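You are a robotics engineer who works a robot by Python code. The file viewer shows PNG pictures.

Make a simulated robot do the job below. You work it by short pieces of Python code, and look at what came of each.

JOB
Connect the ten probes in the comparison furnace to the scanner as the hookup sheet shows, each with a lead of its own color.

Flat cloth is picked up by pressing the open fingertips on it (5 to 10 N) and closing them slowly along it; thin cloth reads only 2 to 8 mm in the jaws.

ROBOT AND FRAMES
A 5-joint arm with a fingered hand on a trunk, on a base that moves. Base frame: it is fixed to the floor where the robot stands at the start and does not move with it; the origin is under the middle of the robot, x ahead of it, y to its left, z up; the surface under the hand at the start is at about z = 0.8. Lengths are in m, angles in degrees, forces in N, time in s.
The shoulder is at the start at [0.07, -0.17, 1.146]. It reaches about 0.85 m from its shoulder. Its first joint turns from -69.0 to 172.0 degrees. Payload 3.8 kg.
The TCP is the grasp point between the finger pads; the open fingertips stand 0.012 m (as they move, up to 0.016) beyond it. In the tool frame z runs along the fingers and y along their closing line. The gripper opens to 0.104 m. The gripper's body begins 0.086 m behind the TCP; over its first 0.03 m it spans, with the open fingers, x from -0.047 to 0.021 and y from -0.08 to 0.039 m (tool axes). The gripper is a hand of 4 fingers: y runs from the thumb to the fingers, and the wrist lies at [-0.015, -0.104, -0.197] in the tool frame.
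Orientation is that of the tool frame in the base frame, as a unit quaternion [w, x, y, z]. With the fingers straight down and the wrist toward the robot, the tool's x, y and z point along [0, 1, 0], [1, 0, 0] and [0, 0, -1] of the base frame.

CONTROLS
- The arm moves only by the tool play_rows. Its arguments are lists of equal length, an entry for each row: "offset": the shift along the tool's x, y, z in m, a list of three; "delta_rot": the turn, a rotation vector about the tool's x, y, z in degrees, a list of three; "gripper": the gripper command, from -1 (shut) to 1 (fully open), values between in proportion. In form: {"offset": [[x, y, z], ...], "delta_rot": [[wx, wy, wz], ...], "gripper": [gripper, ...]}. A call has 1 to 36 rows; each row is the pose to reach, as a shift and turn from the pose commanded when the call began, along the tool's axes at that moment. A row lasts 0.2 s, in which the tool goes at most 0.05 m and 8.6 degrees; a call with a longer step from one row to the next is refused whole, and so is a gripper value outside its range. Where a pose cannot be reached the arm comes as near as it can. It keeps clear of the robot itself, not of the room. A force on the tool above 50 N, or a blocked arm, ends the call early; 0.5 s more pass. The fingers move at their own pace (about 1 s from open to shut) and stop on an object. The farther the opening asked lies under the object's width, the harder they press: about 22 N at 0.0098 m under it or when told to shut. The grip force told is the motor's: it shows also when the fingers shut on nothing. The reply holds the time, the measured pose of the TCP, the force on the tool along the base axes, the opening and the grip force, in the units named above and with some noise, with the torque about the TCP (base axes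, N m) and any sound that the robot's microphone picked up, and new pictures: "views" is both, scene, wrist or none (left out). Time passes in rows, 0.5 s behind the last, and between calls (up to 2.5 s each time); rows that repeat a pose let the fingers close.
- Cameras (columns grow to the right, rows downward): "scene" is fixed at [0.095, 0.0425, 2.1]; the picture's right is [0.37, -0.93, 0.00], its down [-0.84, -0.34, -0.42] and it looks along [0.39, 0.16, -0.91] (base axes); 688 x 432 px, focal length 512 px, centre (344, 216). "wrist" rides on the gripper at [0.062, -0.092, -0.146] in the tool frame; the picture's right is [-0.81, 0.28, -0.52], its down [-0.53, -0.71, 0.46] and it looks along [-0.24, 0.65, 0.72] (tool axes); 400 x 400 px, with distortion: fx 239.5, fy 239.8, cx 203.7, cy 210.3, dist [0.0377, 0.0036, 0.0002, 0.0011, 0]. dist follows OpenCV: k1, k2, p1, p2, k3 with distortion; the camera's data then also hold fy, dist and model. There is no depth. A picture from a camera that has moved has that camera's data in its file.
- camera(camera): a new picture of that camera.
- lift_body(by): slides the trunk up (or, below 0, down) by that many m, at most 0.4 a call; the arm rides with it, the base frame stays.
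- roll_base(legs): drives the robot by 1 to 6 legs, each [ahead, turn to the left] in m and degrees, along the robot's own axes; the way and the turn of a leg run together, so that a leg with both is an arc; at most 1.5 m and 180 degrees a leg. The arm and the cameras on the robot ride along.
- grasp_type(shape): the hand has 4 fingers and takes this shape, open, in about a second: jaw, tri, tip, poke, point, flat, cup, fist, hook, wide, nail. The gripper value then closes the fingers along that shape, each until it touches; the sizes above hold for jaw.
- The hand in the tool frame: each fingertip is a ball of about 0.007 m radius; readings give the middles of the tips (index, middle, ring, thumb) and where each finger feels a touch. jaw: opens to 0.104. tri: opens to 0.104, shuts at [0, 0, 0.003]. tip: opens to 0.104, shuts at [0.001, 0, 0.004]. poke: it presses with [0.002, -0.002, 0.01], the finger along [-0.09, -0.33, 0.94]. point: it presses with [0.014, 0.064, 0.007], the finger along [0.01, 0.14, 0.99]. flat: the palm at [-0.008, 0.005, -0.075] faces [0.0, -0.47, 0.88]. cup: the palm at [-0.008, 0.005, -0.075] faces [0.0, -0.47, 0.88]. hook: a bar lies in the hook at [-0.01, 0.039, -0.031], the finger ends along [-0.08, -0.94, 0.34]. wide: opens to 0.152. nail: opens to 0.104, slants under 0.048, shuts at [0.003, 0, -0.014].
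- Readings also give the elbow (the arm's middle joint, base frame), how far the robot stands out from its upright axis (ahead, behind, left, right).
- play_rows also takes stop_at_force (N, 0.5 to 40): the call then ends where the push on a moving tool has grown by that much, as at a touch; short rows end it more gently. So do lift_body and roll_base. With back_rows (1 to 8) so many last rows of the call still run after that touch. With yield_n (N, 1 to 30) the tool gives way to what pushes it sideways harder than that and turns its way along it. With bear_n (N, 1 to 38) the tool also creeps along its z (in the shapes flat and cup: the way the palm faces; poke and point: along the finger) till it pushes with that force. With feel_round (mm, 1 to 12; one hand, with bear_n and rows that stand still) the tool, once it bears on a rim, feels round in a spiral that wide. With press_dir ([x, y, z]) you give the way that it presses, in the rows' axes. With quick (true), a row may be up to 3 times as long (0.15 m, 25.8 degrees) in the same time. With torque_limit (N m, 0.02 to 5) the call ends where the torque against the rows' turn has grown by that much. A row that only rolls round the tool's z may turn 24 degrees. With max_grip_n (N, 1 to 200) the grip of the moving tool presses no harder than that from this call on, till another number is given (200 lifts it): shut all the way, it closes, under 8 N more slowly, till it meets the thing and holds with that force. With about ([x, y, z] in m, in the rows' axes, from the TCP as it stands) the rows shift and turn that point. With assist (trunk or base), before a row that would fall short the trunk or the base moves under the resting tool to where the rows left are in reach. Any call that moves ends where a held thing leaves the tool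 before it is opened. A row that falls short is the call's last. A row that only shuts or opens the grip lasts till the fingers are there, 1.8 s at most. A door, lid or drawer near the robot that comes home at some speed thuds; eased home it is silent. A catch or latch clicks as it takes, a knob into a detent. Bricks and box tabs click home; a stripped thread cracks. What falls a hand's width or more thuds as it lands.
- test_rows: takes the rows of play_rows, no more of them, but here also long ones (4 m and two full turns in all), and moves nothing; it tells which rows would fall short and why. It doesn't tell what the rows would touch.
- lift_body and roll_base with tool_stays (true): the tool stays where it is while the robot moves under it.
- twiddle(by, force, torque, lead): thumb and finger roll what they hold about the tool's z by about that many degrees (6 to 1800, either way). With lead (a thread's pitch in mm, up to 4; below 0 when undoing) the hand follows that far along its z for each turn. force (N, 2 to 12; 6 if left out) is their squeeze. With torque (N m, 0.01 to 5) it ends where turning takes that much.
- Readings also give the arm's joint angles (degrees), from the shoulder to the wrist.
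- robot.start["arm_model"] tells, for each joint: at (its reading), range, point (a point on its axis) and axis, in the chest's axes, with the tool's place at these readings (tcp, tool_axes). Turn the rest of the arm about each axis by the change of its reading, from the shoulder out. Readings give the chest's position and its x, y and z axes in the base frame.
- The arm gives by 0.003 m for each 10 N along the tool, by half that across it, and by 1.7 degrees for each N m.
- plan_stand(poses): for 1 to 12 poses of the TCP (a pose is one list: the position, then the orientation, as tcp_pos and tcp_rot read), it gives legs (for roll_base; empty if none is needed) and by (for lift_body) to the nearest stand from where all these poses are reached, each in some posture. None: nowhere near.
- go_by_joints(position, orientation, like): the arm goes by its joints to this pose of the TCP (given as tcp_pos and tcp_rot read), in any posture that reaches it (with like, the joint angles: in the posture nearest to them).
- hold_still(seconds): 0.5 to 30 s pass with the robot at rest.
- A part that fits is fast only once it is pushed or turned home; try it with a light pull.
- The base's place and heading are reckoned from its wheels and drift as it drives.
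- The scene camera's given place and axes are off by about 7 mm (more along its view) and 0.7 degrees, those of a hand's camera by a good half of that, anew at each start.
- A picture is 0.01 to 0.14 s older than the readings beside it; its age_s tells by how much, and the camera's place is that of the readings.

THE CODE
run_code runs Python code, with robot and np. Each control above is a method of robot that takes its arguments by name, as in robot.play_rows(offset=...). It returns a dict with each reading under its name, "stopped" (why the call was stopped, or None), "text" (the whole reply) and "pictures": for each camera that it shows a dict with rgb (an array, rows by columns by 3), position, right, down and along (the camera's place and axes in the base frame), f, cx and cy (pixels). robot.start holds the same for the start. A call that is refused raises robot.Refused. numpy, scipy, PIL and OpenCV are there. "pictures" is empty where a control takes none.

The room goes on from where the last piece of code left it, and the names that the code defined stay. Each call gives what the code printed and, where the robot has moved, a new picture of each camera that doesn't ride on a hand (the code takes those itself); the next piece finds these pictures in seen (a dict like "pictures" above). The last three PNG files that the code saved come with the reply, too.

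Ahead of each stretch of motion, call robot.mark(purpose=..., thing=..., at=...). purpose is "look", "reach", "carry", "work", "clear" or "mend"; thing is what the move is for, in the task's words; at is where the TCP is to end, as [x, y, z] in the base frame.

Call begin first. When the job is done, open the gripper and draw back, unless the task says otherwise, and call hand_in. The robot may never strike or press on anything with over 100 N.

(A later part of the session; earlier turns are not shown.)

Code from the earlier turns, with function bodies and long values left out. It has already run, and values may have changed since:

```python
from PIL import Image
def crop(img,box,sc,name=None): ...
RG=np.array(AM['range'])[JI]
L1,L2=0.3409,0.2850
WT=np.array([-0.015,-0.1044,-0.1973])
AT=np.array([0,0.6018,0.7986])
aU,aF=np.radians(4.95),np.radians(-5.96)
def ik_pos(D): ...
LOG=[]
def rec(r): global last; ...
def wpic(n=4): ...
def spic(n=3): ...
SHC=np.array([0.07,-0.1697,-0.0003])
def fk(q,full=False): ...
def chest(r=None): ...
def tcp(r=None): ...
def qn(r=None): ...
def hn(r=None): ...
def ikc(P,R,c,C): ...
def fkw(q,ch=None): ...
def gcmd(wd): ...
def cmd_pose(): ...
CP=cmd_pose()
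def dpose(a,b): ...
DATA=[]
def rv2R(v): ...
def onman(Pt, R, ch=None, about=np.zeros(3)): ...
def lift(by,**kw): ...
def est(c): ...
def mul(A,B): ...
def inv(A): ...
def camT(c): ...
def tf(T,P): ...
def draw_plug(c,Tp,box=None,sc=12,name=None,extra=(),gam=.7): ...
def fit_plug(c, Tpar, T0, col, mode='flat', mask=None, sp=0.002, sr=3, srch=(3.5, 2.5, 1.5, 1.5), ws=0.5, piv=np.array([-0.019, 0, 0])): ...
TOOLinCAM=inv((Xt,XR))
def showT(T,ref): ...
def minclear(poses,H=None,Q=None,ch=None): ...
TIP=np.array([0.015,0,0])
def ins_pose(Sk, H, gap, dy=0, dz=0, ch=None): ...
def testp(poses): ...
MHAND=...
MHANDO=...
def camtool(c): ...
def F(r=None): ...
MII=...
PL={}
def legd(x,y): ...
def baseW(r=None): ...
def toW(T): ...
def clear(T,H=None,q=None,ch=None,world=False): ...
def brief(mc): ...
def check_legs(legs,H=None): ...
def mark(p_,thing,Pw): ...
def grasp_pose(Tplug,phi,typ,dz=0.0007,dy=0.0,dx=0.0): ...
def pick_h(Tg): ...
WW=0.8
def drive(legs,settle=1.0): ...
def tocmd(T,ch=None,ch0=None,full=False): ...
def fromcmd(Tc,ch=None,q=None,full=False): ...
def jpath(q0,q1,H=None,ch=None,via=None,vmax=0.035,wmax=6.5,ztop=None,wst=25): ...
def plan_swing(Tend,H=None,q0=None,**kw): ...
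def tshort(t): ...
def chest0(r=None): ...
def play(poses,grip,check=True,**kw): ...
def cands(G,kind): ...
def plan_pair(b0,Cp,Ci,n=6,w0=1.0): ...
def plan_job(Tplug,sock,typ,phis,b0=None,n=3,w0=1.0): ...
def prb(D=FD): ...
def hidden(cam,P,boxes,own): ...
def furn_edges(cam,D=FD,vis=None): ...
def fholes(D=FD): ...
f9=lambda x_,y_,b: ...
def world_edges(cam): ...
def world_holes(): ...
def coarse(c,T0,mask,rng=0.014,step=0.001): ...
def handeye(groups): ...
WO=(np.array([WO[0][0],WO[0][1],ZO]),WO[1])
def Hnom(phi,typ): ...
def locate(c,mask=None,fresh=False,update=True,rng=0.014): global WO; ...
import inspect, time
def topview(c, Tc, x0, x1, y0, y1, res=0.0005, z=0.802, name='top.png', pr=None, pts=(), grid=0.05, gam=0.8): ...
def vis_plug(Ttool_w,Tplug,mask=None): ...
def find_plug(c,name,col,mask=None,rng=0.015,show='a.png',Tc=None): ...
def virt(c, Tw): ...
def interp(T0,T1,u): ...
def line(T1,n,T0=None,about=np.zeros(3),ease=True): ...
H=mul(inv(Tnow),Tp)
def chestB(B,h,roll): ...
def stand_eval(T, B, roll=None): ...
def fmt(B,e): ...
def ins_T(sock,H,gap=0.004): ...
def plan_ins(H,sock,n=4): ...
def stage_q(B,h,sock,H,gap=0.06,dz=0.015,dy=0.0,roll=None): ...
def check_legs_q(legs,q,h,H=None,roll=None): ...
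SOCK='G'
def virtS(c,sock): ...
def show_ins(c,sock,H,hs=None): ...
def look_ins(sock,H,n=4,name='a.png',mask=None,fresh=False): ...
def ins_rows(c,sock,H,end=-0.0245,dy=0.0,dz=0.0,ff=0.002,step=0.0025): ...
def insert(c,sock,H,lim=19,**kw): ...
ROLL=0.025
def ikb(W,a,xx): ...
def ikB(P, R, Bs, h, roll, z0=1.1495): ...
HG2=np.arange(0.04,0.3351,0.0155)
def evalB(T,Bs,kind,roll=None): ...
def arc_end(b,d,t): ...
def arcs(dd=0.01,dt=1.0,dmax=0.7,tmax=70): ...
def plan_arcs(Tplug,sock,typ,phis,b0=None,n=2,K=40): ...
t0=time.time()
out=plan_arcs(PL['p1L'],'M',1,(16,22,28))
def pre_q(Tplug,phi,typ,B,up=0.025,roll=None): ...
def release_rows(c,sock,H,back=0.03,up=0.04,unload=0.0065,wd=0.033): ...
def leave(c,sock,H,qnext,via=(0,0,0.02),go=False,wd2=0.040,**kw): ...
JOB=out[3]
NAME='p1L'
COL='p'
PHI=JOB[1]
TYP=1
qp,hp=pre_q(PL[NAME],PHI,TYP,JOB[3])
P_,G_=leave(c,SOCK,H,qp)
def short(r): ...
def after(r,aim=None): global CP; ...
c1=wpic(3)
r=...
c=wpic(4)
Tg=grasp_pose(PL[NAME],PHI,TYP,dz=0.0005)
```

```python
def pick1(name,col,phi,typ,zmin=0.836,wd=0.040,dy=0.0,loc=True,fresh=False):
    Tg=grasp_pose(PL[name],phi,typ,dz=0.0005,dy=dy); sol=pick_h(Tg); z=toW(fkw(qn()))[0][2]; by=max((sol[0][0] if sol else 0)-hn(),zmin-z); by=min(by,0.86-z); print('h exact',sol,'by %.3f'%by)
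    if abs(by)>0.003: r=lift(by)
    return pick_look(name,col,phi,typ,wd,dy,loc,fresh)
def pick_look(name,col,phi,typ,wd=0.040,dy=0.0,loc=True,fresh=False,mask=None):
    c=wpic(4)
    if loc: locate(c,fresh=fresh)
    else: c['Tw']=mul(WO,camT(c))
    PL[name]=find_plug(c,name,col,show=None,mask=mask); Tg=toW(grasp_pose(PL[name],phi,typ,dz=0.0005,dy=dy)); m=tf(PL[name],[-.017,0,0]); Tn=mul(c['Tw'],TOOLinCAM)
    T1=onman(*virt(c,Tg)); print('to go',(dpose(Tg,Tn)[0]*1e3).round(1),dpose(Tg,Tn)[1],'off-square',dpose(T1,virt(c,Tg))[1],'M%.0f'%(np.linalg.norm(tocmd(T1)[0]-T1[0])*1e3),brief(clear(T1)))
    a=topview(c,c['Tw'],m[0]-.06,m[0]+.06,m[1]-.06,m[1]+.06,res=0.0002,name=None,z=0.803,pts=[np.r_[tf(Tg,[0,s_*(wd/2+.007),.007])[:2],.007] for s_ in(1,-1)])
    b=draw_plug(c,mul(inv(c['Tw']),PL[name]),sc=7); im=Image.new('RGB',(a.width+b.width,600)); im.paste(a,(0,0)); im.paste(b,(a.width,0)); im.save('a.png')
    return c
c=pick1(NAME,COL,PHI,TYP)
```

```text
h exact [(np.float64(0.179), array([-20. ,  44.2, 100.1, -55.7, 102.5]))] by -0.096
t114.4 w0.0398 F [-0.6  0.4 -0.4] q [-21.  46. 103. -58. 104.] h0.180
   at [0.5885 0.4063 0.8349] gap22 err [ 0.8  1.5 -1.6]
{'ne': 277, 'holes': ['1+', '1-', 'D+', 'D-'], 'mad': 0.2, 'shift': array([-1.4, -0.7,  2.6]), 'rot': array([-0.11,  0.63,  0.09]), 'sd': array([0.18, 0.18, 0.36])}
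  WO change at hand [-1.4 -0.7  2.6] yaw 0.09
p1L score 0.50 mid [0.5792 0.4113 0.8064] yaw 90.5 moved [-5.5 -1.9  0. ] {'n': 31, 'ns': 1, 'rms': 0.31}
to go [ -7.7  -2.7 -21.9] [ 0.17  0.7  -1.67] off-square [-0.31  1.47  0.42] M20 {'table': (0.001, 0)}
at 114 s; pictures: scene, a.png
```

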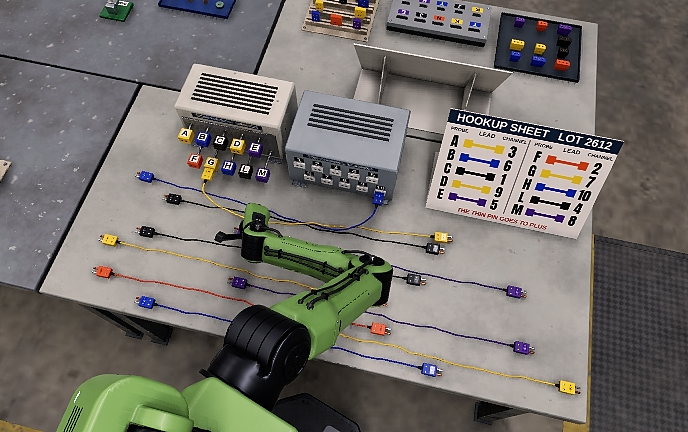

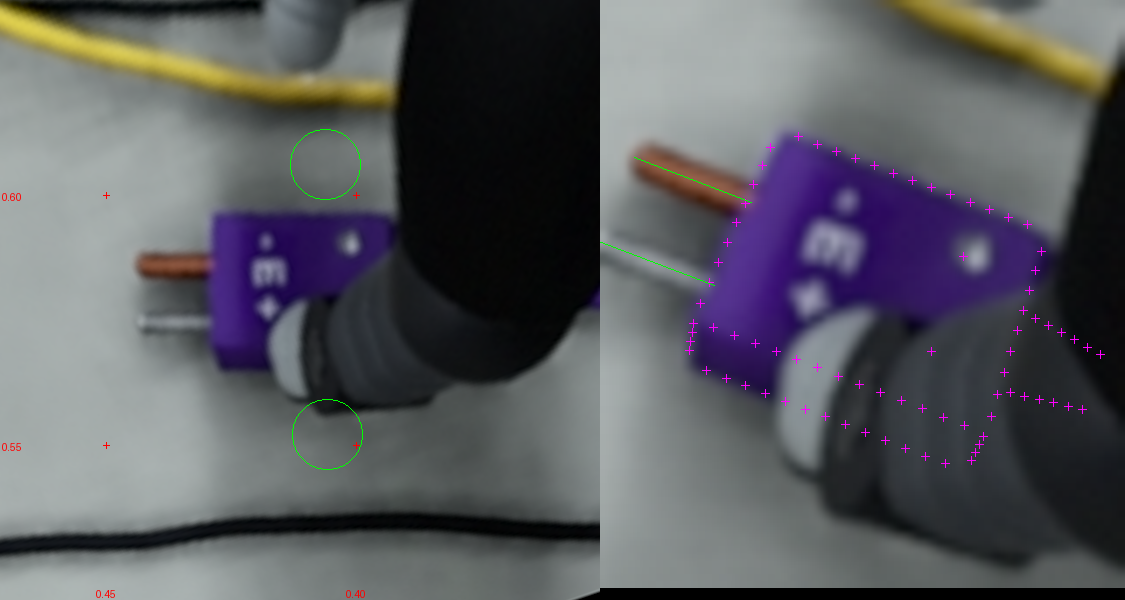

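```python
c['Tw']=mul(WO,camT(c)); Tp=find_plug(c,NAME,COL,show='a.png'); Tn=mul(c['Tw'],TOOLinCAM); Tg=toW(grasp_pose(Tp,PHI,TYP,dz=0.0005)); print(dpose(Tg,Tn))
T2,info=fit_plug(c,inv(c['Tw']),Tp,COL,'free',MHANDO,sp=0.004,sr=0.3); print(tf(T2,[-.017,0,0]),info)
```

```text
p1L score 0.50 mid [0.5781 0.4109 0.8064] yaw 90.4 moved [-1.  -0.3  0. ] {'n': 31, 'ns': 1, 'rms': 0.23}
(array([-0.0087, -0.003 , -0.0193]), array([ 0.07,  1.33, -1.74]))
[0.5773 0.4107 0.808 ] {'n': 31, 'ns': 1, 'rms': 0.22, 'sd': array([0.0002, 0.0005, 0.001 , 0.0052, 0.005 , 0.0046]), 'x': array([-0.0002,  0.0008,  0.0016,  0.0005,  0.0003, -0.0017])}
at 114 s; pictures: a.png
```

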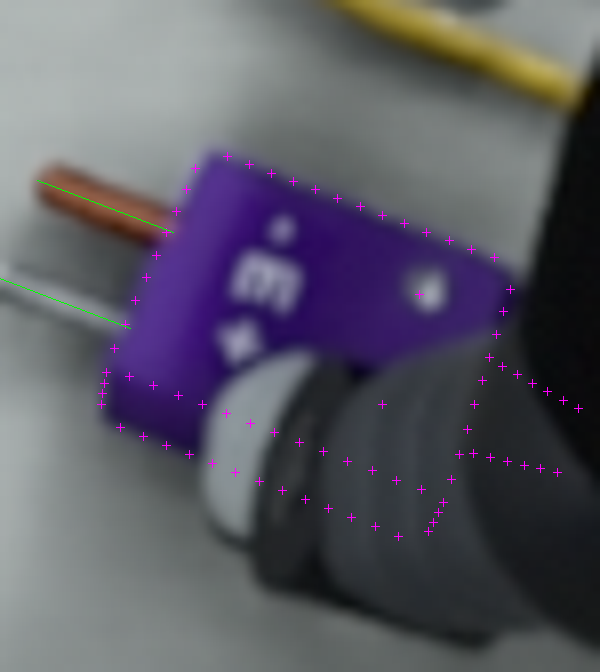

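```python
def pick_look(name,col,phi,typ,wd=0.040,dy=0.0,loc=True,fresh=False,mask=None):
    c=wpic(4)
    if loc: locate(c,fresh=fresh)
    c['Tw']=mul(WO,camT(c))
    PL[name]=find_plug(c,name,col,show=None,mask=mask); Tg=toW(grasp_pose(PL[name],phi,typ,dz=0.001,dy=dy)); m=tf(PL[name],[-.017,0,0]); Tn=mul(c['Tw'],TOOLinCAM)
    T1=onman(*virt(c,Tg)); print('to go',(dpose(Tg,Tn)[0]*1e3).round(1),dpose(Tg,Tn)[1],'off-square',dpose(T1,virt(c,Tg))[1],'M%.0f'%(np.linalg.norm(tocmd(T1)[0]-T1[0])*1e3),brief(clear(T1)))
    a=topview(c,c['Tw'],m[0]-.06,m[0]+.06,m[1]-.06,m[1]+.06,res=0.00025,name=None,z=0.803,pts=[np.r_[tf(Tg,[0,s_*(wd/2+.007),.007])[:2],.007] for s_ in(1,-1)])
    b=draw_plug(c,mul(inv(c['Tw']),PL[name]),sc=6); im=Image.new('RGB',(a.width+b.width,500)); im.paste(a,(0,0)); im.paste(b,(a.width,0)); im.save('a.png')
    return c
def pick2(c,name,col,phi,typ,wd=0.040,dy=0.0,dx=0.0,dz=0.001,show='a.png'):
    T0=fromcmd(CP); T1=virt(c,toW(grasp_pose(PL[name],phi,typ,dz=dz,dy=dy,dx=dx))); P_=[]
    for ul,uz in((.5,.08),(.9,.3),(1,.6),(1,.85),(1,1)):
        T=interp(T0,T1,ul); P_.append(onman(np.r_[T[0][:2],T0[0][2]+uz*(T1[0][2]-T0[0][2])],T[1],about=np.zeros(3)))
    r=play(P_+P_[-1:]*2,[gcmd(wd)]*5+[gcmd(0.028),-1],stop_at_force=7)
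    if r['stopped']: c=wpic(4); crop(c['rgb'],(120,150,280,330),5,show); return None
    return held(name,col,phi,typ,show)
def held(name,col,phi,typ,show='a.png'):
    c=wpic(6); c['Tw']=mul(WO,camT(c)); Tn=mul(c['Tw'],TOOLinCAM); mk=MHAND if typ==1 else MII
    Tp=find_plug(c,name,col,mask=mk,show=show,rng=0.008); H=mul(inv(Tn),Tp); Hn=Hnom(phi,typ)
    print('tool z %.4f'%Tn[0][2],'in-hand offset',(Hn[1].T@(tf(H,[-.019,0,0])-tf(Hn,[-.019,0,0]))*1e3).round(1),'rot',showT(H,Hn[1])[-1],'touch',last.get('touch')); return H
PL[NAME]=Tp; H=pick2(c,NAME,COL,PHI,TYP,dz=0.0015)
```

```text
t117.7 w0.0206 F [ 0.1 -0.2  0.3] q [-20.  44. 101. -58. 104.] h0.180
   at [0.578  0.4011 0.8172] gap20 err [2.7 1.  0.7]
p1L score 0.59 mid [0.581  0.4126 0.8064] yaw 77.9 moved [2.9 1.7 0. ] {'n': 34, 'ns': 1, 'rms': 0.37}
tool z 0.8174 in-hand offset [ 3.3 -3.1 -2.8] rot [ -0.87  -0.2  -12.65] touch [[0.0011, 0.0137, 0.0034], None, None, [-0.0023, -0.0117, 0.002]]
at 119 s; pictures: scene, a.png
```

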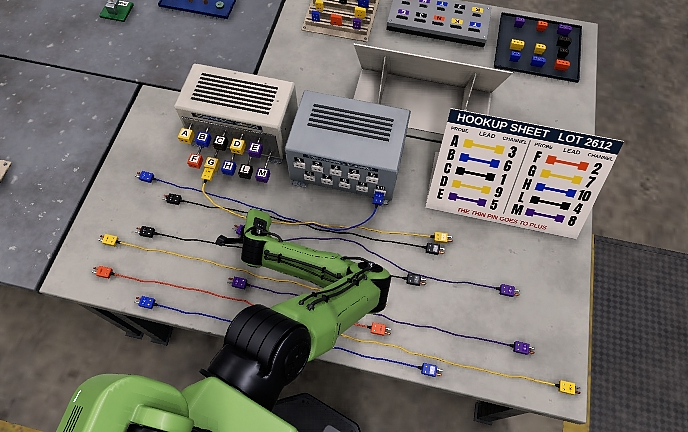

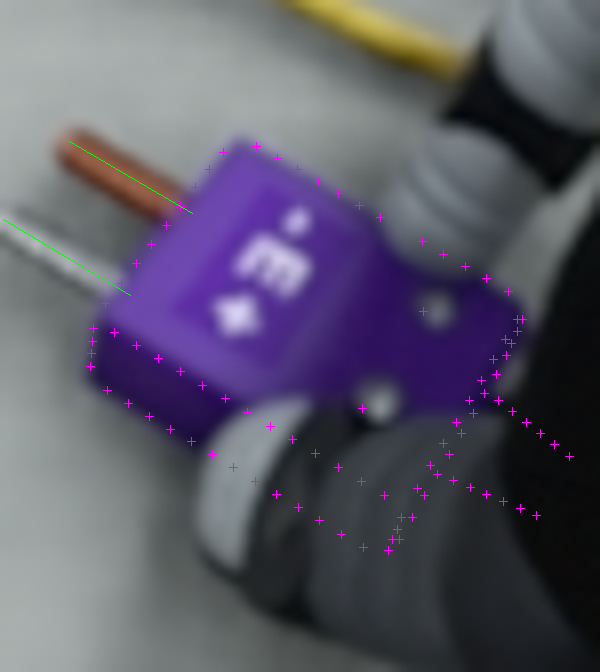

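```python
c=wpic(6); s=spic(4)
a=crop(255*(c['rgb']/255)**.7,(100,130,400,400),3); b=crop(s,(190,180,330,300),6)
im=Image.new('RGB',(a.width+b.width,a.height)); im.paste(a,(0,0)); im.paste(b,(a.width,0)); im.save('a.png')
print(last['fingertips'],last['finger_force'])
T2,info=fit_plug(c,TOOLinCAM,H,COL,'free',MHAND,sp=0.003,sr=8); print(showT(T2,Hnom(PHI,TYP)[1]),info); draw_plug(c,mul(TOOLinCAM,T2),sc=8,name='b.png')
```

```text
[[0.0025, 0.0172, 0.0029], [-0.0088, -0.0039, -0.0535], [-0.026, -0.0077, -0.0603], [-0.0045, -0.0159, 0.0028]] 21.9
('tips', array([0.0366, 0.0071, 0.021 ]), 'mid', array([0.0057, 0.0003, 0.0087]), 'rot(roll,pitch,yaw)', array([  4.29,  -0.83, -11.58])) {'n': 35, 'ns': 2, 'rms': 0.21, 'sd': array([0.0003, 0.0005, 0.001 , 0.0151, 0.0224, 0.0112]), 'x': array([-0.0014,  0.0025,  0.005 ,  0.0905, -0.0011,  0.0182])}
at 119 s; pictures: a.png, b.png
```

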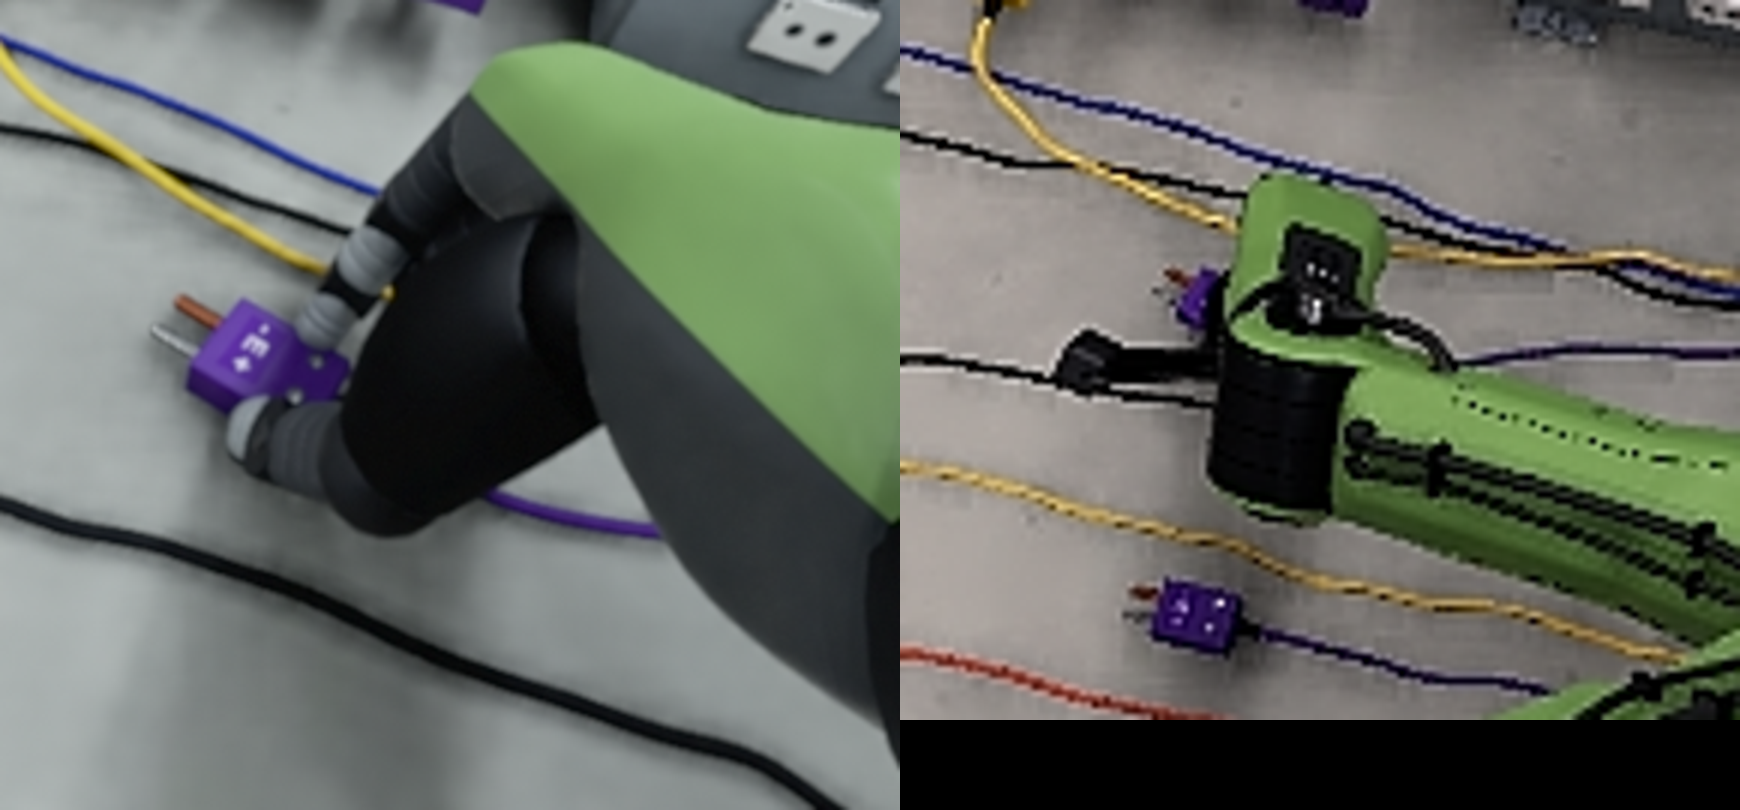

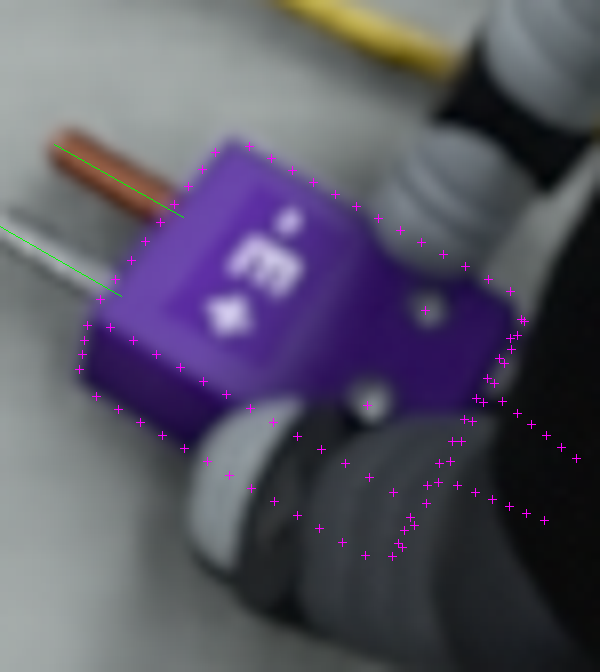

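```python
def plan_ins_arc(H,sock,n=3,dmax=.6,tmax=90):
    b0=baseW(); D,T_,cm=arcs(.01,1.,dmax,tmax); B2=arc_end(b0,D,T_); Ti=ins_T(sock,H,-0.005); c2,hi=evalB(Ti,B2,'ins'); c2=c2+cm; out=[]
    for j in np.argsort(c2)[:500]:
        if not np.isfinite(c2[j]) or len(out)>=n: break
        if any(abs(D[j]-o[0][0])<.035 and abs(T_[j]-o[0][1])<3.5 for o in out): continue
        out.append(([D[j],T_[j]],B2[j])); print(len(out)-1,'c%.0f'%c2[j],'arc',np.round(out[-1][0],2),fmt(B2[j],stand_eval(Ti,B2[j])))
    return out
ROLL=0.018; SOCK='M'; Hn=Hnom(PHI,TYP)
print('square'); o1=plan_ins_arc(Hn,SOCK); print('as held'); o2=plan_ins_arc(H,SOCK)
```

```text
square
0 c26 arc [ 0.21 -5.  ] [0.059, 0.363, 68.376] h0.290 M4 q[  0  35  65 -91 158] q0[  3  35  58 -87 156] Dx0.0 Sl-1.2
1 c27 arc [ 0.17 -2.  ] [0.041, 0.327, 71.376] h0.290 M2 q[  5  35  57 -89 157] q0[  9  36  49 -85 155] Dx-0.2 Sl-1.2
2 c29 arc [ 0.25 -7.  ] [0.076, 0.399, 66.376] h0.299 M6 q[ -5  35  69 -90 159] q0[ -2  35  62 -86 157] Dx0.2 Sl-1.2
as held
0 c22 arc [0.14 1.  ] [0.029, 0.299, 74.376] h0.300 M3 q[  1  37  59 -82 152] q0[  4  37  51 -77 149] Dx-0.0 Sl-1.3
1 c24 arc [0.1 1. ] [0.018, 0.261, 74.376] h0.259 M3 q[  5  38  62 -89 149] q0[  8  38  55 -84 146] Dx-0.1 Sl-1.2
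2 c26 arc [ 0.18 -2.  ] [0.044, 0.336, 71.376] h0.298 M5 q[ -5  37  67 -84 152] q0[ -1  37  60 -79 150] Dx0.2 Sl-1.3
at 119 s; pictures: none, as the robot has not moved
```

```python
ARC=[0.17,-2.0]; B=arc_end(baseW(),np.array(0.17),np.array(-2.0)); hi=0.288
mark('carry','left plug of the purple lead, to probe M',ins_T(SOCK,H,-0.015)[0])
r=lift(hi-hn()); print(last['fingertips'][0],last['fingertips'][3])
def inhand(H0,col,typ=1,phi=None,show='a.png',c=None,sp=0.002,sr=4):
    c=c or wpic(6); T2,info=fit_plug(c,TOOLinCAM,H0,col,'free',MHAND if typ==1 else MII,sp=sp,sr=sr,srch=(4.5,3,1.5,1.5)); Hn=Hnom(phi or PHI,typ); ft=np.array(last['fingertips'])
    print('in-hand offset',(Hn[1].T@(tf(T2,[-.019,0,0])-tf(Hn,[-.019,0,0]))*1e3).round(1),'rot',showT(T2,Hn[1])[-1],{k:info[k] for k in('n','ns','rms')},'tips in plug frame',(tf(inv(T2),ft[[0,3]])*1e3).round(1).tolist())
    if show: draw_plug(c,mul(TOOLinCAM,T2),sc=8,name=show)
    return T2
H2=inhand(H,COL)
```

```text
t120.7 w0.0209 F [ 0.5  0.1 -0.6] q [-20.  44. 102. -59. 104.] h0.288
   at [0.5799 0.4026 0.926 ] gap25 err [1.9 1.5 0.8]
[0.0005, 0.0167, 0.0028] [0.0013, -0.0155, 0.0023]
in-hand offset [ 0.9 -0.2 -1. ] rot [-0.67 -4.66 -2.17] {'n': 35, 'ns': 0, 'rms': 0.33} tips in plug frame [[-23.2, -16.8, 6.9], [-23.8, 15.4, 8.1]]
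at 121 s; pictures: scene, a.png
```

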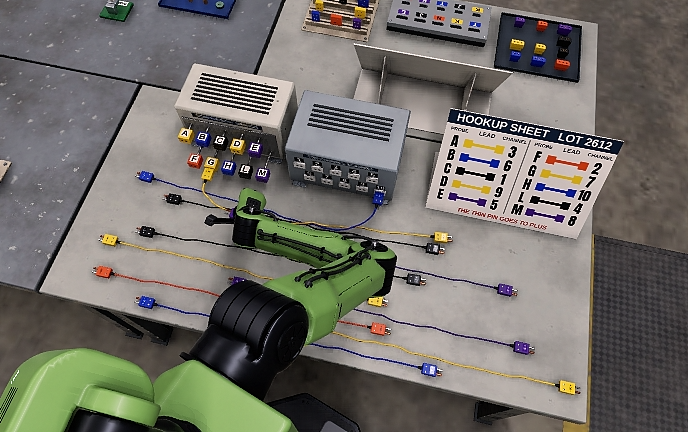

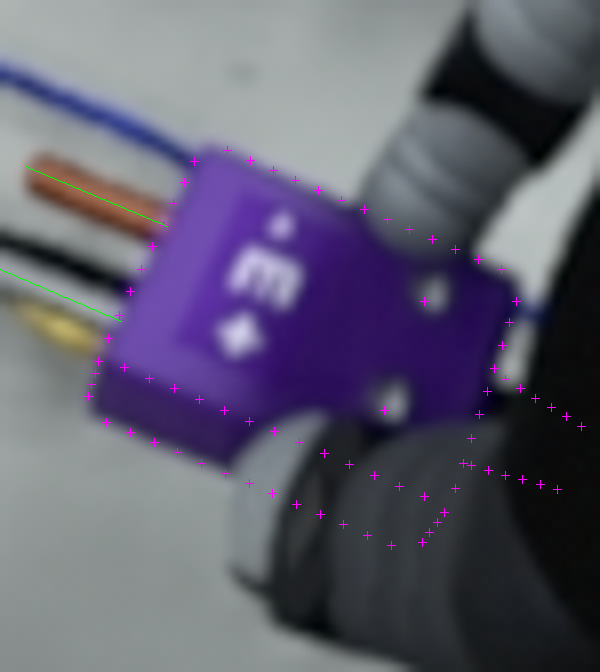

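```python
def gaps(poses): return [int(np.linalg.norm(tocmd(T)[0]-T[0])*1e3) for T in poses[::max(1,len(poses)//6)]+poses[-1:]]
H=H2; qs=stage_q(B,hi,SOCK,Hn,gap=0.04,dz=0.025); check_legs_q([ARC],qs,hi,H); poses=plan_swing(fkw(qs),H); print(gaps(poses))
```

```text
stage q [  -5.   34.   78. -103.  163.] plug [-0.04   0.     0.025] [-1.12 -1.11  0.18]
legs [[0.17, -2.0]] end [ 0.0412  0.3267 71.3759] hand [[0.59, 0.26, 0.88], [0.62, 0.33, 0.88], [0.65, 0.4, 0.88]] leg dist 0.565 max bx 0.041 clear {'probeL': (0.047, 12)}
rows 16 q0 [-21.  44. 103. -59. 104.] q1 [  -5.   34.   78. -103.  163.] qmin [ -21.   34.   78. -103.  106.] qmax [ -5.  44. 102. -60. 163.] clear {'table': (0.057, 1, 14)}
  path [[0.578, 0.396, 0.925], [0.586, 0.369, 0.911], [0.593, 0.338, 0.898], [0.6, 0.307, 0.885], [0.607, 0.276, 0.874], [0.608, 0.254, 0.869], [0.608, 0.254, 0.869]]
   every row is in reach
[22, 23, 23, 23, 22, 20, 17, 14, 13]
at 121 s; pictures: scene
```

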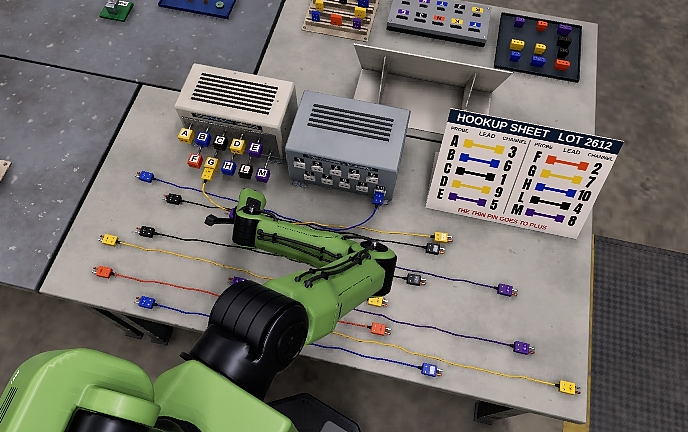

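```python
r=play(poses,-1,max_grip_n=16); print(last['finger_force'],last['fingertips'][0],last['fingertips'][3])
if not r['stopped']: r=drive([ARC])
c=wpic(6); Tc=locate(c,MHAND,fresh=True); crop(c['rgb'],(0,0,400,400),2,'b.png'); H2=inhand(H,COL,c=c); Sv=show_ins(c,SOCK,H2)
```

```text
t124.8 STOPPED: stopped in row 16: the arm was blocked; the commanded pose is now the measured one w0.0211 F [0.4 0.8 0.7] q [  -5.   34.   73. -103.  163.] h0.287
    stopped in row 16 : the arm was blocked; the commanded pose is now the measured one
   at [0.5989 0.2187 0.8525] gap36 err [ -9.7 -35.6 -16. ]
15.6 [0.0026, 0.0183, 0.0038] [0.0034, -0.0171, 0.0025]
coarse [2. 0. 0.] 16.3
{'ne': 125, 'holes': ['4+', '4-', '5+', '5-', '8+', '8-', '9+', '9-'], 'mad': 0.11, 'shift': array([-0.6,  0.4,  0.2]), 'rot': array([-0.06,  0.02,  0.04]), 'sd': array([0.14, 0.16, 0.2 ])}
  WO change at hand [1.4 0.4 0.2] yaw 0.04
in-hand offset [2.7 0.4 1.1] rot [ 1.01 -2.29 -2.02] {'n': 35, 'ns': 2, 'rms': 0.19} tips in plug frame [[-23.0, -18.8, 5.0], [-24.0, 16.6, 5.9]]
now: pins [-0.0832 -0.1871  0.0006] [-4.83 -0.5  -2.86]
h now 0.287 []
  h0.287 gap 0.01 rot [11.64  5.11  2.52] q [ 25.  30.  49. -86. 148.]
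Traceback (most recent call last):
  File "code110", line 3, in <module>
    c=wpic(6); Tc=locate(c,MHAND,fresh=True); crop(c['rgb'],(0,0,400,400),2,'b.png'); H2=inhand(H,COL,c=c); Sv=show_ins(c,SOCK,H2)
                                                                                                               ~~~~~~~~^^^^^^^^^^^
  File "code96", line 8, in show_ins
    T=ins_pose(Sv,H,g_,ch=ch); q=ikc(*T,*ch)[0]; print('  h%.3f gap'%h,g_,'rot',plug_err(Sv,T,H)[1],'q',q.round(0))
                                                                                ~~~~~~~~^^^^^^^^
  File "code35", line 25, in plug_err
    X_=mul(inv(Sk),mul(T,H)); return tf(X_,TIP),Rot.from_matrix(X_[1]).as_rotvec(degrees=True).round(2)
                                                ~~~~~~~~~~~~~~~^^^^^^^
numpy.linalg.LinAlgError: SVD did not converge
at 125 s; pictures: scene, b.png, a.png
```

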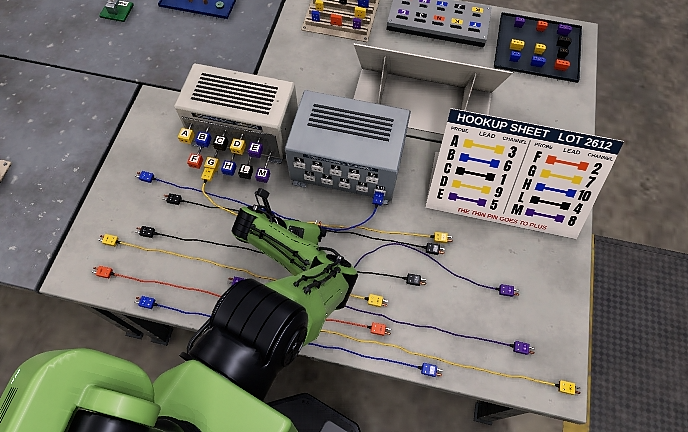

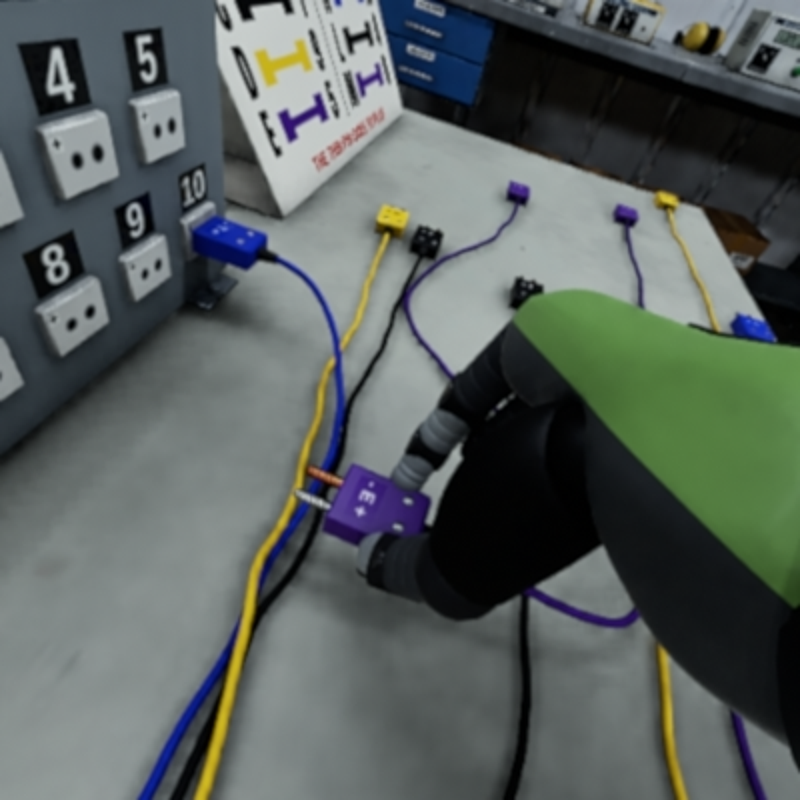

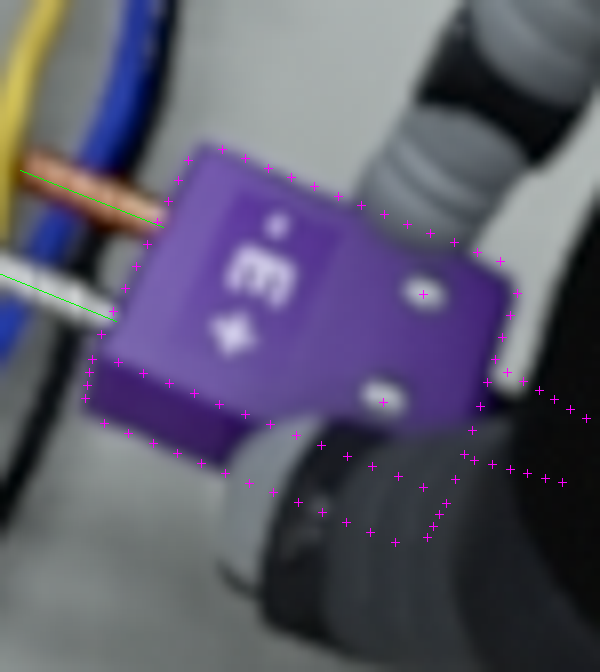

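```python
aim=poses[-1]; cm=tocmd(aim,full=True); Tr=est(c)
print('aim',aim[0],'cmd',cm[0][0],cm[1].round(1),'CP',CP[0],'real',Tr[0],'q',qn())
print('CP-aim',dpose(CP,aim),'CP-cmd',dpose(CP,cm[0]),'real-CP',dpose(Tr,CP))
Tv,qv=fromcmd(CP,full=True); print('model',Tv[0],qv.round(1),'real-model',dpose(Tr,Tv),'res0',ikc(*CP,*chest0()),'res',ikc(*CP,*chest()))
Tv0,qv0=fromcmd(CP,chest0(),full=True); print('planner proj',Tv0[0],qv0.round(1),'-> real chest',fkw(qv0)[0],'then LS',fromcmd(Tv0,full=True)[0][0],fromcmd(Tv0,full=True)[1].round(1))
print('chest',chest(),chest0())
print(last['text'])
```

```text
aim [0.6128 0.2481 0.8661] cmd [0.6092 0.2588 0.8575] [  0.   33.9  65.8 -94.8 159.4] CP [0.605  0.2485 0.8557] real [0.6043 0.2122 0.8499] q [  -5.3   33.5   72.7 -103.4  162.9]
CP-aim (array([-0.0078,  0.0004, -0.0104]), array([-1.28,  0.15, -0.49])) CP-cmd (array([-0.0042, -0.0103, -0.0018]), array([-0.84,  0.59, -0.62])) real-CP (array([-0.0007, -0.0363, -0.0057]), array([-3.74,  1.59, -2.63]))
model [0.6077 0.2406 0.8622] [  -5.3   33.7   77.5 -103.1  163. ] real-model (array([-0.0034, -0.0284, -0.0123]), array([-4.07,  1.27, -2.51])) res0 (array([ -1.1112,  34.196 ,  66.2757, -95.5258, 159.6352]), np.float64(0.8191307426727097)) res (array([  -3.5026,   31.8533,   75.1522, -102.5012,  163.0185]), np.float64(-2.5627456652819265))
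planner proj [0.6047 0.251  0.8533] [ -0.4  33.7  65.3 -95.2 159.6] -> real chest [0.6326 0.2393 0.8364] then LS [0.6083 0.2406 0.862 ] [  -5.3   33.7   77.3 -103.   163. ]
chest (array([0.0456, 0.1413, 1.4371]), array([[ 0.2902, -0.9562,  0.0374],
       [ 0.957 ,  0.2899, -0.0114],
       [ 0.0001,  0.0391,  0.9992]])) (array([-0.0043,  0.1598,  1.4328]), array([[ 0.2902, -0.957 ,  0.    ],
       [ 0.957 ,  0.2902,  0.    ],
       [ 0.    ,  0.    ,  1.    ]]))
clock: 124.8
tcp_pos: [0.5642, 0.3031, 0.8499]
tcp_rot: [0.037, 0.98, 0.076, 0.178]
wrist_force: [0.3, 0.9, 0.7]
ft_torque: [0.0, -0.01, -0.01]
grip_width: 0.0211
finger_force: 15.6
shape: tip
fingertips: [[0.0026, 0.0183, 0.0038], [-0.0092, -0.0032, -0.0591], [-0.0252, -0.0044, -0.0647], [0.0034, -0.0171, 0.0025]]
touch: [[0.002, 0.0141, 0.0037], -, -, [0.0038, -0.0114, 0.003]]
joint angles: [-5.3, 33.5, 0.0, 72.7, 0.0, -103.4, 162.9]
elbow: [0.3315, 0.1786, 1.1488]
joints allow a turn about the tool's z of: [0.0, 0.0]
trunk travel left (down, up): [-0.885, 0.055]
robot x, y, heading: [-0.031, 0.1575, 82.1]
stands out: [0.378, 0.272, 0.309, 0.589]
chest position: [0.0232, 0.1467, 1.4371]
chest axes: [[0.1386, 0.9903, 0.0001], [-0.9896, 0.1385, 0.0391], [0.0387, -0.0055, 0.9992]]
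stops so far: 2
stopped in row 16: the arm was blocked; the commanded pose is now the measured one
at 125 s; pictures: none, as the robot has not moved
```

```python
for D in DATA[12:]:
    r_=D['read']; ch=chest(r_); ch0=chest0(r_); q=qn(r_)
    Tv,qv=fromcmd(D['cmd'],ch,q,full=True); T0,q0=fromcmd(D['cmd'],ch0,q,full=True)
    print('%.1f'%r_['clock'],q.round(0),'roll %.3f'%ch[1][2,1],'real-plan',(q-q0).round(1),'model-plan',(qv-q0).round(1),'real-model mm',((fkw(q,ch)[0]-Tv[0])*1e3).round(0))
```

```text
55.5 [-48.  69.  94. -14.  26.] roll 0.022 real-plan [ 0.4 -0.5  4.5 -5.7 -1.4] model-plan [ 0.4 -0.8  4.7 -5.8 -1.6] real-model mm [ 1. -1.  0.]
62.0 [-48.  68.  97. -17.  25.] roll 0.039 real-plan [ 1.1 -1.7  7.2 -8.  -3.2] model-plan [ 0.9 -1.4  7.8 -9.8 -2.8] real-model mm [-1.  2. -1.]
63.0 [-48.  69.  97. -17.  25.] roll 0.039 real-plan [ 0.8 -1.2  6.7 -7.4 -2.6] model-plan [  0.9  -1.5   8.1 -10.1  -3. ] real-model mm [ 3. -1. -1.]
65.7 [-49.  70.  96. -17.  26.] roll 0.037 real-plan [ 0.7 -0.7  7.5 -9.  -1.9] model-plan [  0.8  -1.1   8.4 -10.2  -2.5] real-model mm [ 3. -2. -0.]
70.0 [-48.  69.  60.  24. 119.] roll 0.037 real-plan [ 0.4 -0.1  4.1 -5.3 -1.4] model-plan [ 0.3 -0.1  5.2 -6.4 -1.5] real-model mm [ 2. -5.  2.]
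71.9 [-42.  62. 100. -24. 115.] roll 0.037 real-plan [ 1.5 -2.   7.3 -9.1 -3.4] model-plan [ 1.4 -2.1  7.8 -9.7 -3.7] real-model mm [ 2. -0.  0.]
79.0 [-43.  63.  98. -23. 117.] roll 0.030 real-plan [ 0.9 -0.8  5.4 -6.8 -2.1] model-plan [ 1.1 -1.3  6.1 -7.7 -2.6] real-model mm [ 3. -3. -0.]
80.4 [-40.  62.  81.  -7. 112.] roll 0.031 real-plan [ 0.4  0.3  4.7 -5.8 -0.9] model-plan [ 0.4  0.3  5.5 -6.6 -1. ] real-model mm [ 1. -3. -1.]
84.3 [-39.  61.  80.  -6. 110.] roll 0.030 real-plan [ 1.1 -0.8  4.2 -5.7 -2.2] model-plan [ 0.7 -0.5  5.  -6.2 -1.8] real-model mm [ 2. -2. -1.]
85.1 [-38.  61.  80.  -7. 109.] roll 0.031 real-plan [ 0.6  0.   4.6 -5.9 -1.4] model-plan [ 0.5 -0.   5.3 -6.5 -1.3] real-model mm [ 2. -3. -0.]
86.7 [-38.  60.  80.  -6. 108.] roll 0.031 real-plan [ 1.  -0.6  4.1 -5.5 -2.1] model-plan [ 0.6 -0.4  4.9 -6.1 -1.7] real-model mm [ 2. -2. -1.]
88.4 [-38.  61.  80.  -6. 108.] roll 0.030 real-plan [ 0.6  0.2  4.7 -5.9 -1.3] model-plan [ 0.4  0.3  5.3 -6.4 -1. ] real-model mm [ 2. -2. -1.]
90.1 [-37.  60.  80.  -6. 107.] roll 0.031 real-plan [ 0.8 -0.5  4.4 -5.6 -1.9] model-plan [ 0.6 -0.3  5.3 -6.5 -1.6] real-model mm [ 1. -3. -2.]
95.4 [  -5.   32.   79. -108.  170.] roll 0.030 real-plan [-3.3  0.1  7.6 -6.   2.4] model-plan [-3.4  0.1  8.7 -5.7  2.4] real-model mm [-3. -5. -2.]
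98.5 [  -3.   32.   75. -105.  168.] roll 0.014 real-plan [-1.5  0.1  3.4 -2.1  1.1] model-plan [-1.9  0.1  4.2 -2.6  1.2] real-model mm [ 2.  1. -1.]
99.7 [ -0.  34.  68. -99. 166.] roll 0.014 real-plan [-2.1  0.3  4.4 -2.5  1.4] model-plan [-2.1  0.1  4.6 -2.9  1.4] real-model mm [ 2. -1.  0.]
102.6 [  4.  35.  60. -95. 163.] roll 0.012 real-plan [-2.1 -0.3  4.4 -3.1  1.4] model-plan [-1.8 -0.   4.  -2.5  1.2] real-model mm [-4. -1. -1.]
105.4 [  -3.   36.   78. -108.  166.] roll 0.014 real-plan [-1.7 -0.   3.9 -2.6  1.1] model-plan [-1.6  0.1  3.9 -2.5  1.2] real-model mm [-2.  0. -1.]
109.1 [-20.  45.  99. -55. 104.] roll 0.014 real-plan [-0.1  0.5  2.6 -2.8 -0.1] model-plan [-0.6  0.9  2.6 -2.4  0.5] real-model mm [-1.  2.  0.]
112.7 [-21.  46. 104. -59. 104.] roll 0.039 real-plan [ 1.   0.6  6.5 -7.7 -1.2] model-plan [ 0.3  0.8  7.1 -7.9 -0.7] real-model mm [ 3.  3. -0.]
114.4 [-21.  46. 103. -58. 104.] roll 0.039 real-plan [ 1.   0.6  5.8 -7.  -1.1] model-plan [ 0.3  0.9  6.7 -7.4 -0.6] real-model mm [ 3.  2. -1.]
117.7 [-20.  44. 101. -58. 104.] roll 0.039 real-plan [ 0.2  1.   5.8 -6.3 -0.4] model-plan [ 0.1  1.   6.5 -7.1 -0.4] real-model mm [ 3.  0. -2.]
120.7 [-20.  44. 102. -59. 104.] roll 0.039 real-plan [ 0.7  0.7  6.3 -7.1 -0.8] model-plan [-0.   1.   7.1 -7.6 -0.4] real-model mm [ 3.  3. -1.]
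124.8 [  -5.   34.   73. -103.  163.] roll 0.039 real-plan [-4.9 -0.2  7.4 -8.2  3.3] model-plan [-5.   0.1 12.2 -8.   3.5] real-model mm [ -2. -29. -12.]
at 125 s; pictures: none, as the robot has not moved
```

```python
for q_,ro in(([-18,49,108,-106,62],.022),([-48,68,97,-17,25],.039),([-43,63,98,-23,117],.030),([-3,32,75,-105,168],.014),([-21,46,104,-59,104],.039)):
    p_,R_,el,W,_=fk(q_,True); print(ro,'el',el.round(2),'W',W.round(2),'tcp',p_.round(2))
H=H2; check_legs([ARC],H)
r=drive([ARC])
c=wpic(6); Tc=locate(c,MHAND,fresh=True); H2=inhand(H,COL,c=c); Sv=show_ins(c,SOCK,H2)
```

```text
0.022 el [ 0.03 -0.43 -0.22] W [ 0.31 -0.38 -0.27] tcp [ 0.26 -0.52 -0.44]
0.039 el [-0.   -0.48 -0.11] W [ 0.19 -0.48 -0.32] tcp [ 0.29 -0.53 -0.51]
0.03 el [-0.01 -0.47 -0.13] W [ 0.2  -0.46 -0.32] tcp [ 0.34 -0.48 -0.5 ]
0.014 el [ 0.08 -0.35 -0.29] W [ 0.35 -0.4  -0.39] tcp [ 0.26 -0.52 -0.56]
0.039 el [ 0.01 -0.41 -0.23] W [ 0.29 -0.39 -0.31] tcp [ 0.4  -0.46 -0.48]
legs [[0.17, -2.0]] end [ 0.0426  0.3267 71.4151] hand [[0.6, 0.22, 0.85], [0.66, 0.36, 0.85]] leg dist 0.564 max bx 0.043
  clear {'table': (0.038, 1), 'probeL': (0.042, 12)}
t127.1 w0.0213 F [ 0.5  0.1 -0.6] q [  -3.   34.   73. -100.  162.] h0.287
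   at [0.6521 0.3945 0.8616] gap6
  base [ 0.0433  0.3289 71.6151] roll 0.0253 pitch 0.0000 q [  -3.8   33.5   73.7 -100.7  162.1]
coarse [0. 1. 0.] 11.9
{'ne': 306, 'holes': ['1+', '1-', '2+', '2-', '3+', '3-', '6+', '6-', '7+'], 'mad': 0.28, 'shift': array([-0.8, -0.6,  0.7]), 'rot': array([ 0.08, -0.09,  0.29]), 'sd': array([0.1 , 0.07, 0.18])}
  WO change at hand [-0.8  0.4  0.7] yaw 0.29
in-hand offset [2.1 0.7 1.5] rot [ 0.79 -1.   -0.87] {'n': 34, 'ns': 2, 'rms': 0.17} tips in plug frame [[-23.0, -19.0, 4.4], [-24.8, 16.6, 4.5]]
now: pins [-0.033  -0.0084  0.0107] [-0.88 -0.62 -0.99]
h now 0.287 [(np.float64(0.283), array([  4.8,  35.8,  58.2, -91.2, 155.8]))]
  h0.287 gap 0.01 rot [ 0.14  0.13 -0.02] q [  0.  34.  66. -95. 159.]
  h0.287 gap 0 rot [ 0.12  0.1  -0.01] q [  2.  35.  63. -94. 158.]
  h0.287 gap -0.015 rot [ 0.17  0.14 -0.01] q [  4.  35.  59. -92. 157.]
  h0.287 gap -0.025 rot [ 0.28  0.21 -0.01] q [  5.  36.  57. -90. 156.]
at 128 s; pictures: scene, a.png
```

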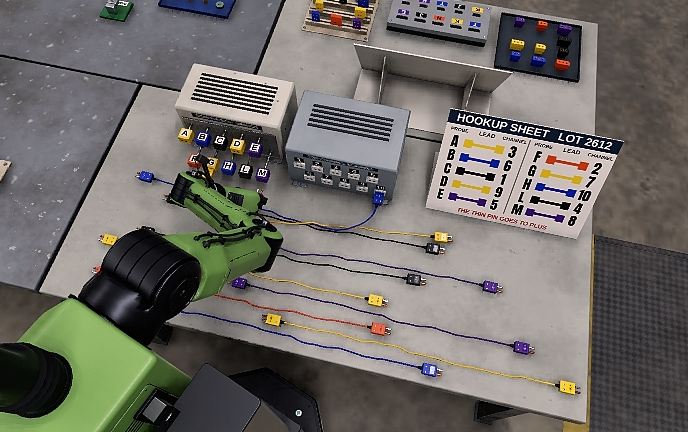

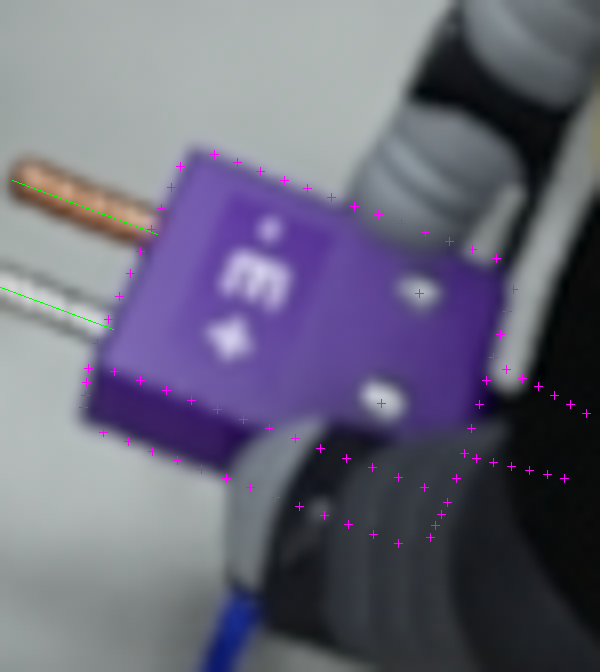

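```python
Tv,qv=fromcmd(CP,full=True); T0,q0=fromcmd(CP,chest0(),full=True); print('plan',q0.round(1),'real-plan',(qn()-q0).round(1),'model-plan',(qv-q0).round(1),'real-model',dpose(est(c),Tv),'res0',ikc(*CP,*chest0())[1])
Sv=virtS(c,SOCK)
for g_ in (0.03,0.01,-0.01,-0.025):
    T=ins_pose(Sv,H2,g_); q=ikc(*T,*chest())[0]; print(g_,(q-tocmd(T,full=True)[1]).round(1))
```

```text
plan [ -0.8  33.5  66.  -95.5 159.9] real-plan [-3.   0.   7.7 -5.2  2.2] model-plan [-2.9  0.2  7.5 -5.   2. ] real-model (array([-0.0019,  0.    ,  0.0001]), array([ 0.03,  0.14, -0.06])) res0 0.7812046756168518
0.03 [-3.   0.2  7.7 -5.   2.1]
0.01 [-3.3  0.1  8.3 -5.4  2.3]
-0.01 [-3.7 -0.1  9.  -5.8  2.5]
-0.025 [-3.9 -0.2  9.5 -6.1  2.7]
at 128 s; pictures: none, as the robot has not moved
```

```python
LO=np.array([-8.6,-8.6,-9.7,-9.1,-8.6]); HI=np.array([8.6,8.6,7.55,8.1,8.6])
if 'fromcmd0' not in globals(): fromcmd0=fromcmd; tocmd0=tocmd
def realq(Tc,ch,ch0,q):
    q0=fromcmd0(Tc,ch0,q,True)[1]; qv=fromcmd0(Tc,ch,q,True)[1]; return q0+np.clip(qv-q0,LO,HI),q0
def fromcmd(Tc,ch=None,q=None,full=False,ch0=None):
    ch=ch or chest(); q_,q0=realq(Tc,ch,ch0 or chest0(),qn() if q is None else q); return (fkw(q_,ch),q_) if full else fkw(q_,ch)
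def tocmd(T,ch=None,ch0=None,full=False):
    ch=ch or chest(); ch0=ch0 or chest0(); Tc,q0,e=tocmd0(T,ch,ch0,True); q=ikc(*T,*ch)[0]
    if np.any(q-q0>HI) or np.any(q-q0<LO):
        q0=q-np.clip(q-q0,LO,HI)
        for i in range(30):
            d=np.clip(fromcmd0(fkw(q0,ch0),ch,q,True)[1]-q0,LO,HI); e_=q-d-q0; q0=q0+.7*e_
            if np.abs(e_).max()<2e-3: break
        Tc=fkw(q0,ch0)
    return (Tc,q0,e) if full else Tc
H=H2; Sv=virtS(c,SOCK); T1=ins_pose(Sv,H,0.006); P_=line(T1,4,about=tf(H,TIP)); print(brief(minclear(P_,H)),gaps(P_+[ins_pose(Sv,H,-0.025)]),dpose(fromcmd(tocmd(T1)),T1))
r=play(P_,-1); c=look_ins(SOCK,H)
```

```text
{'table': (0.039, 1, 3), 'probeL': (0.01, 13, 3)} [8, 8, 9, 10, 14, 14] (array([0., 0., 0.]), array([ 0., -0., -0.]))
t129.2 w0.0213 F [-0.4  0.4 -0.9] q [  1.  34.  65. -94. 159.] h0.287
   at [0.6778 0.405  0.8486] gap9 err [-3.2  2.  -2.4]
{'ne': 302, 'holes': ['1+', '1-', '2+', '2-', '6+', '6-'], 'mad': 0.29, 'shift': array([ 0.2, -0.4,  0.2]), 'rot': array([-0.13, -0.14, -0.04]), 'sd': array([0.06, 0.07, 0.12])}
  WO change at hand [ 0.2 -0.4  0.2] yaw -0.04
pins [-6.3  2.5 -2.6] rot [ 0.27  0.21 -0.02] F [-0.4  0.4 -0.9]
at 129 s; pictures: scene, a.png
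```

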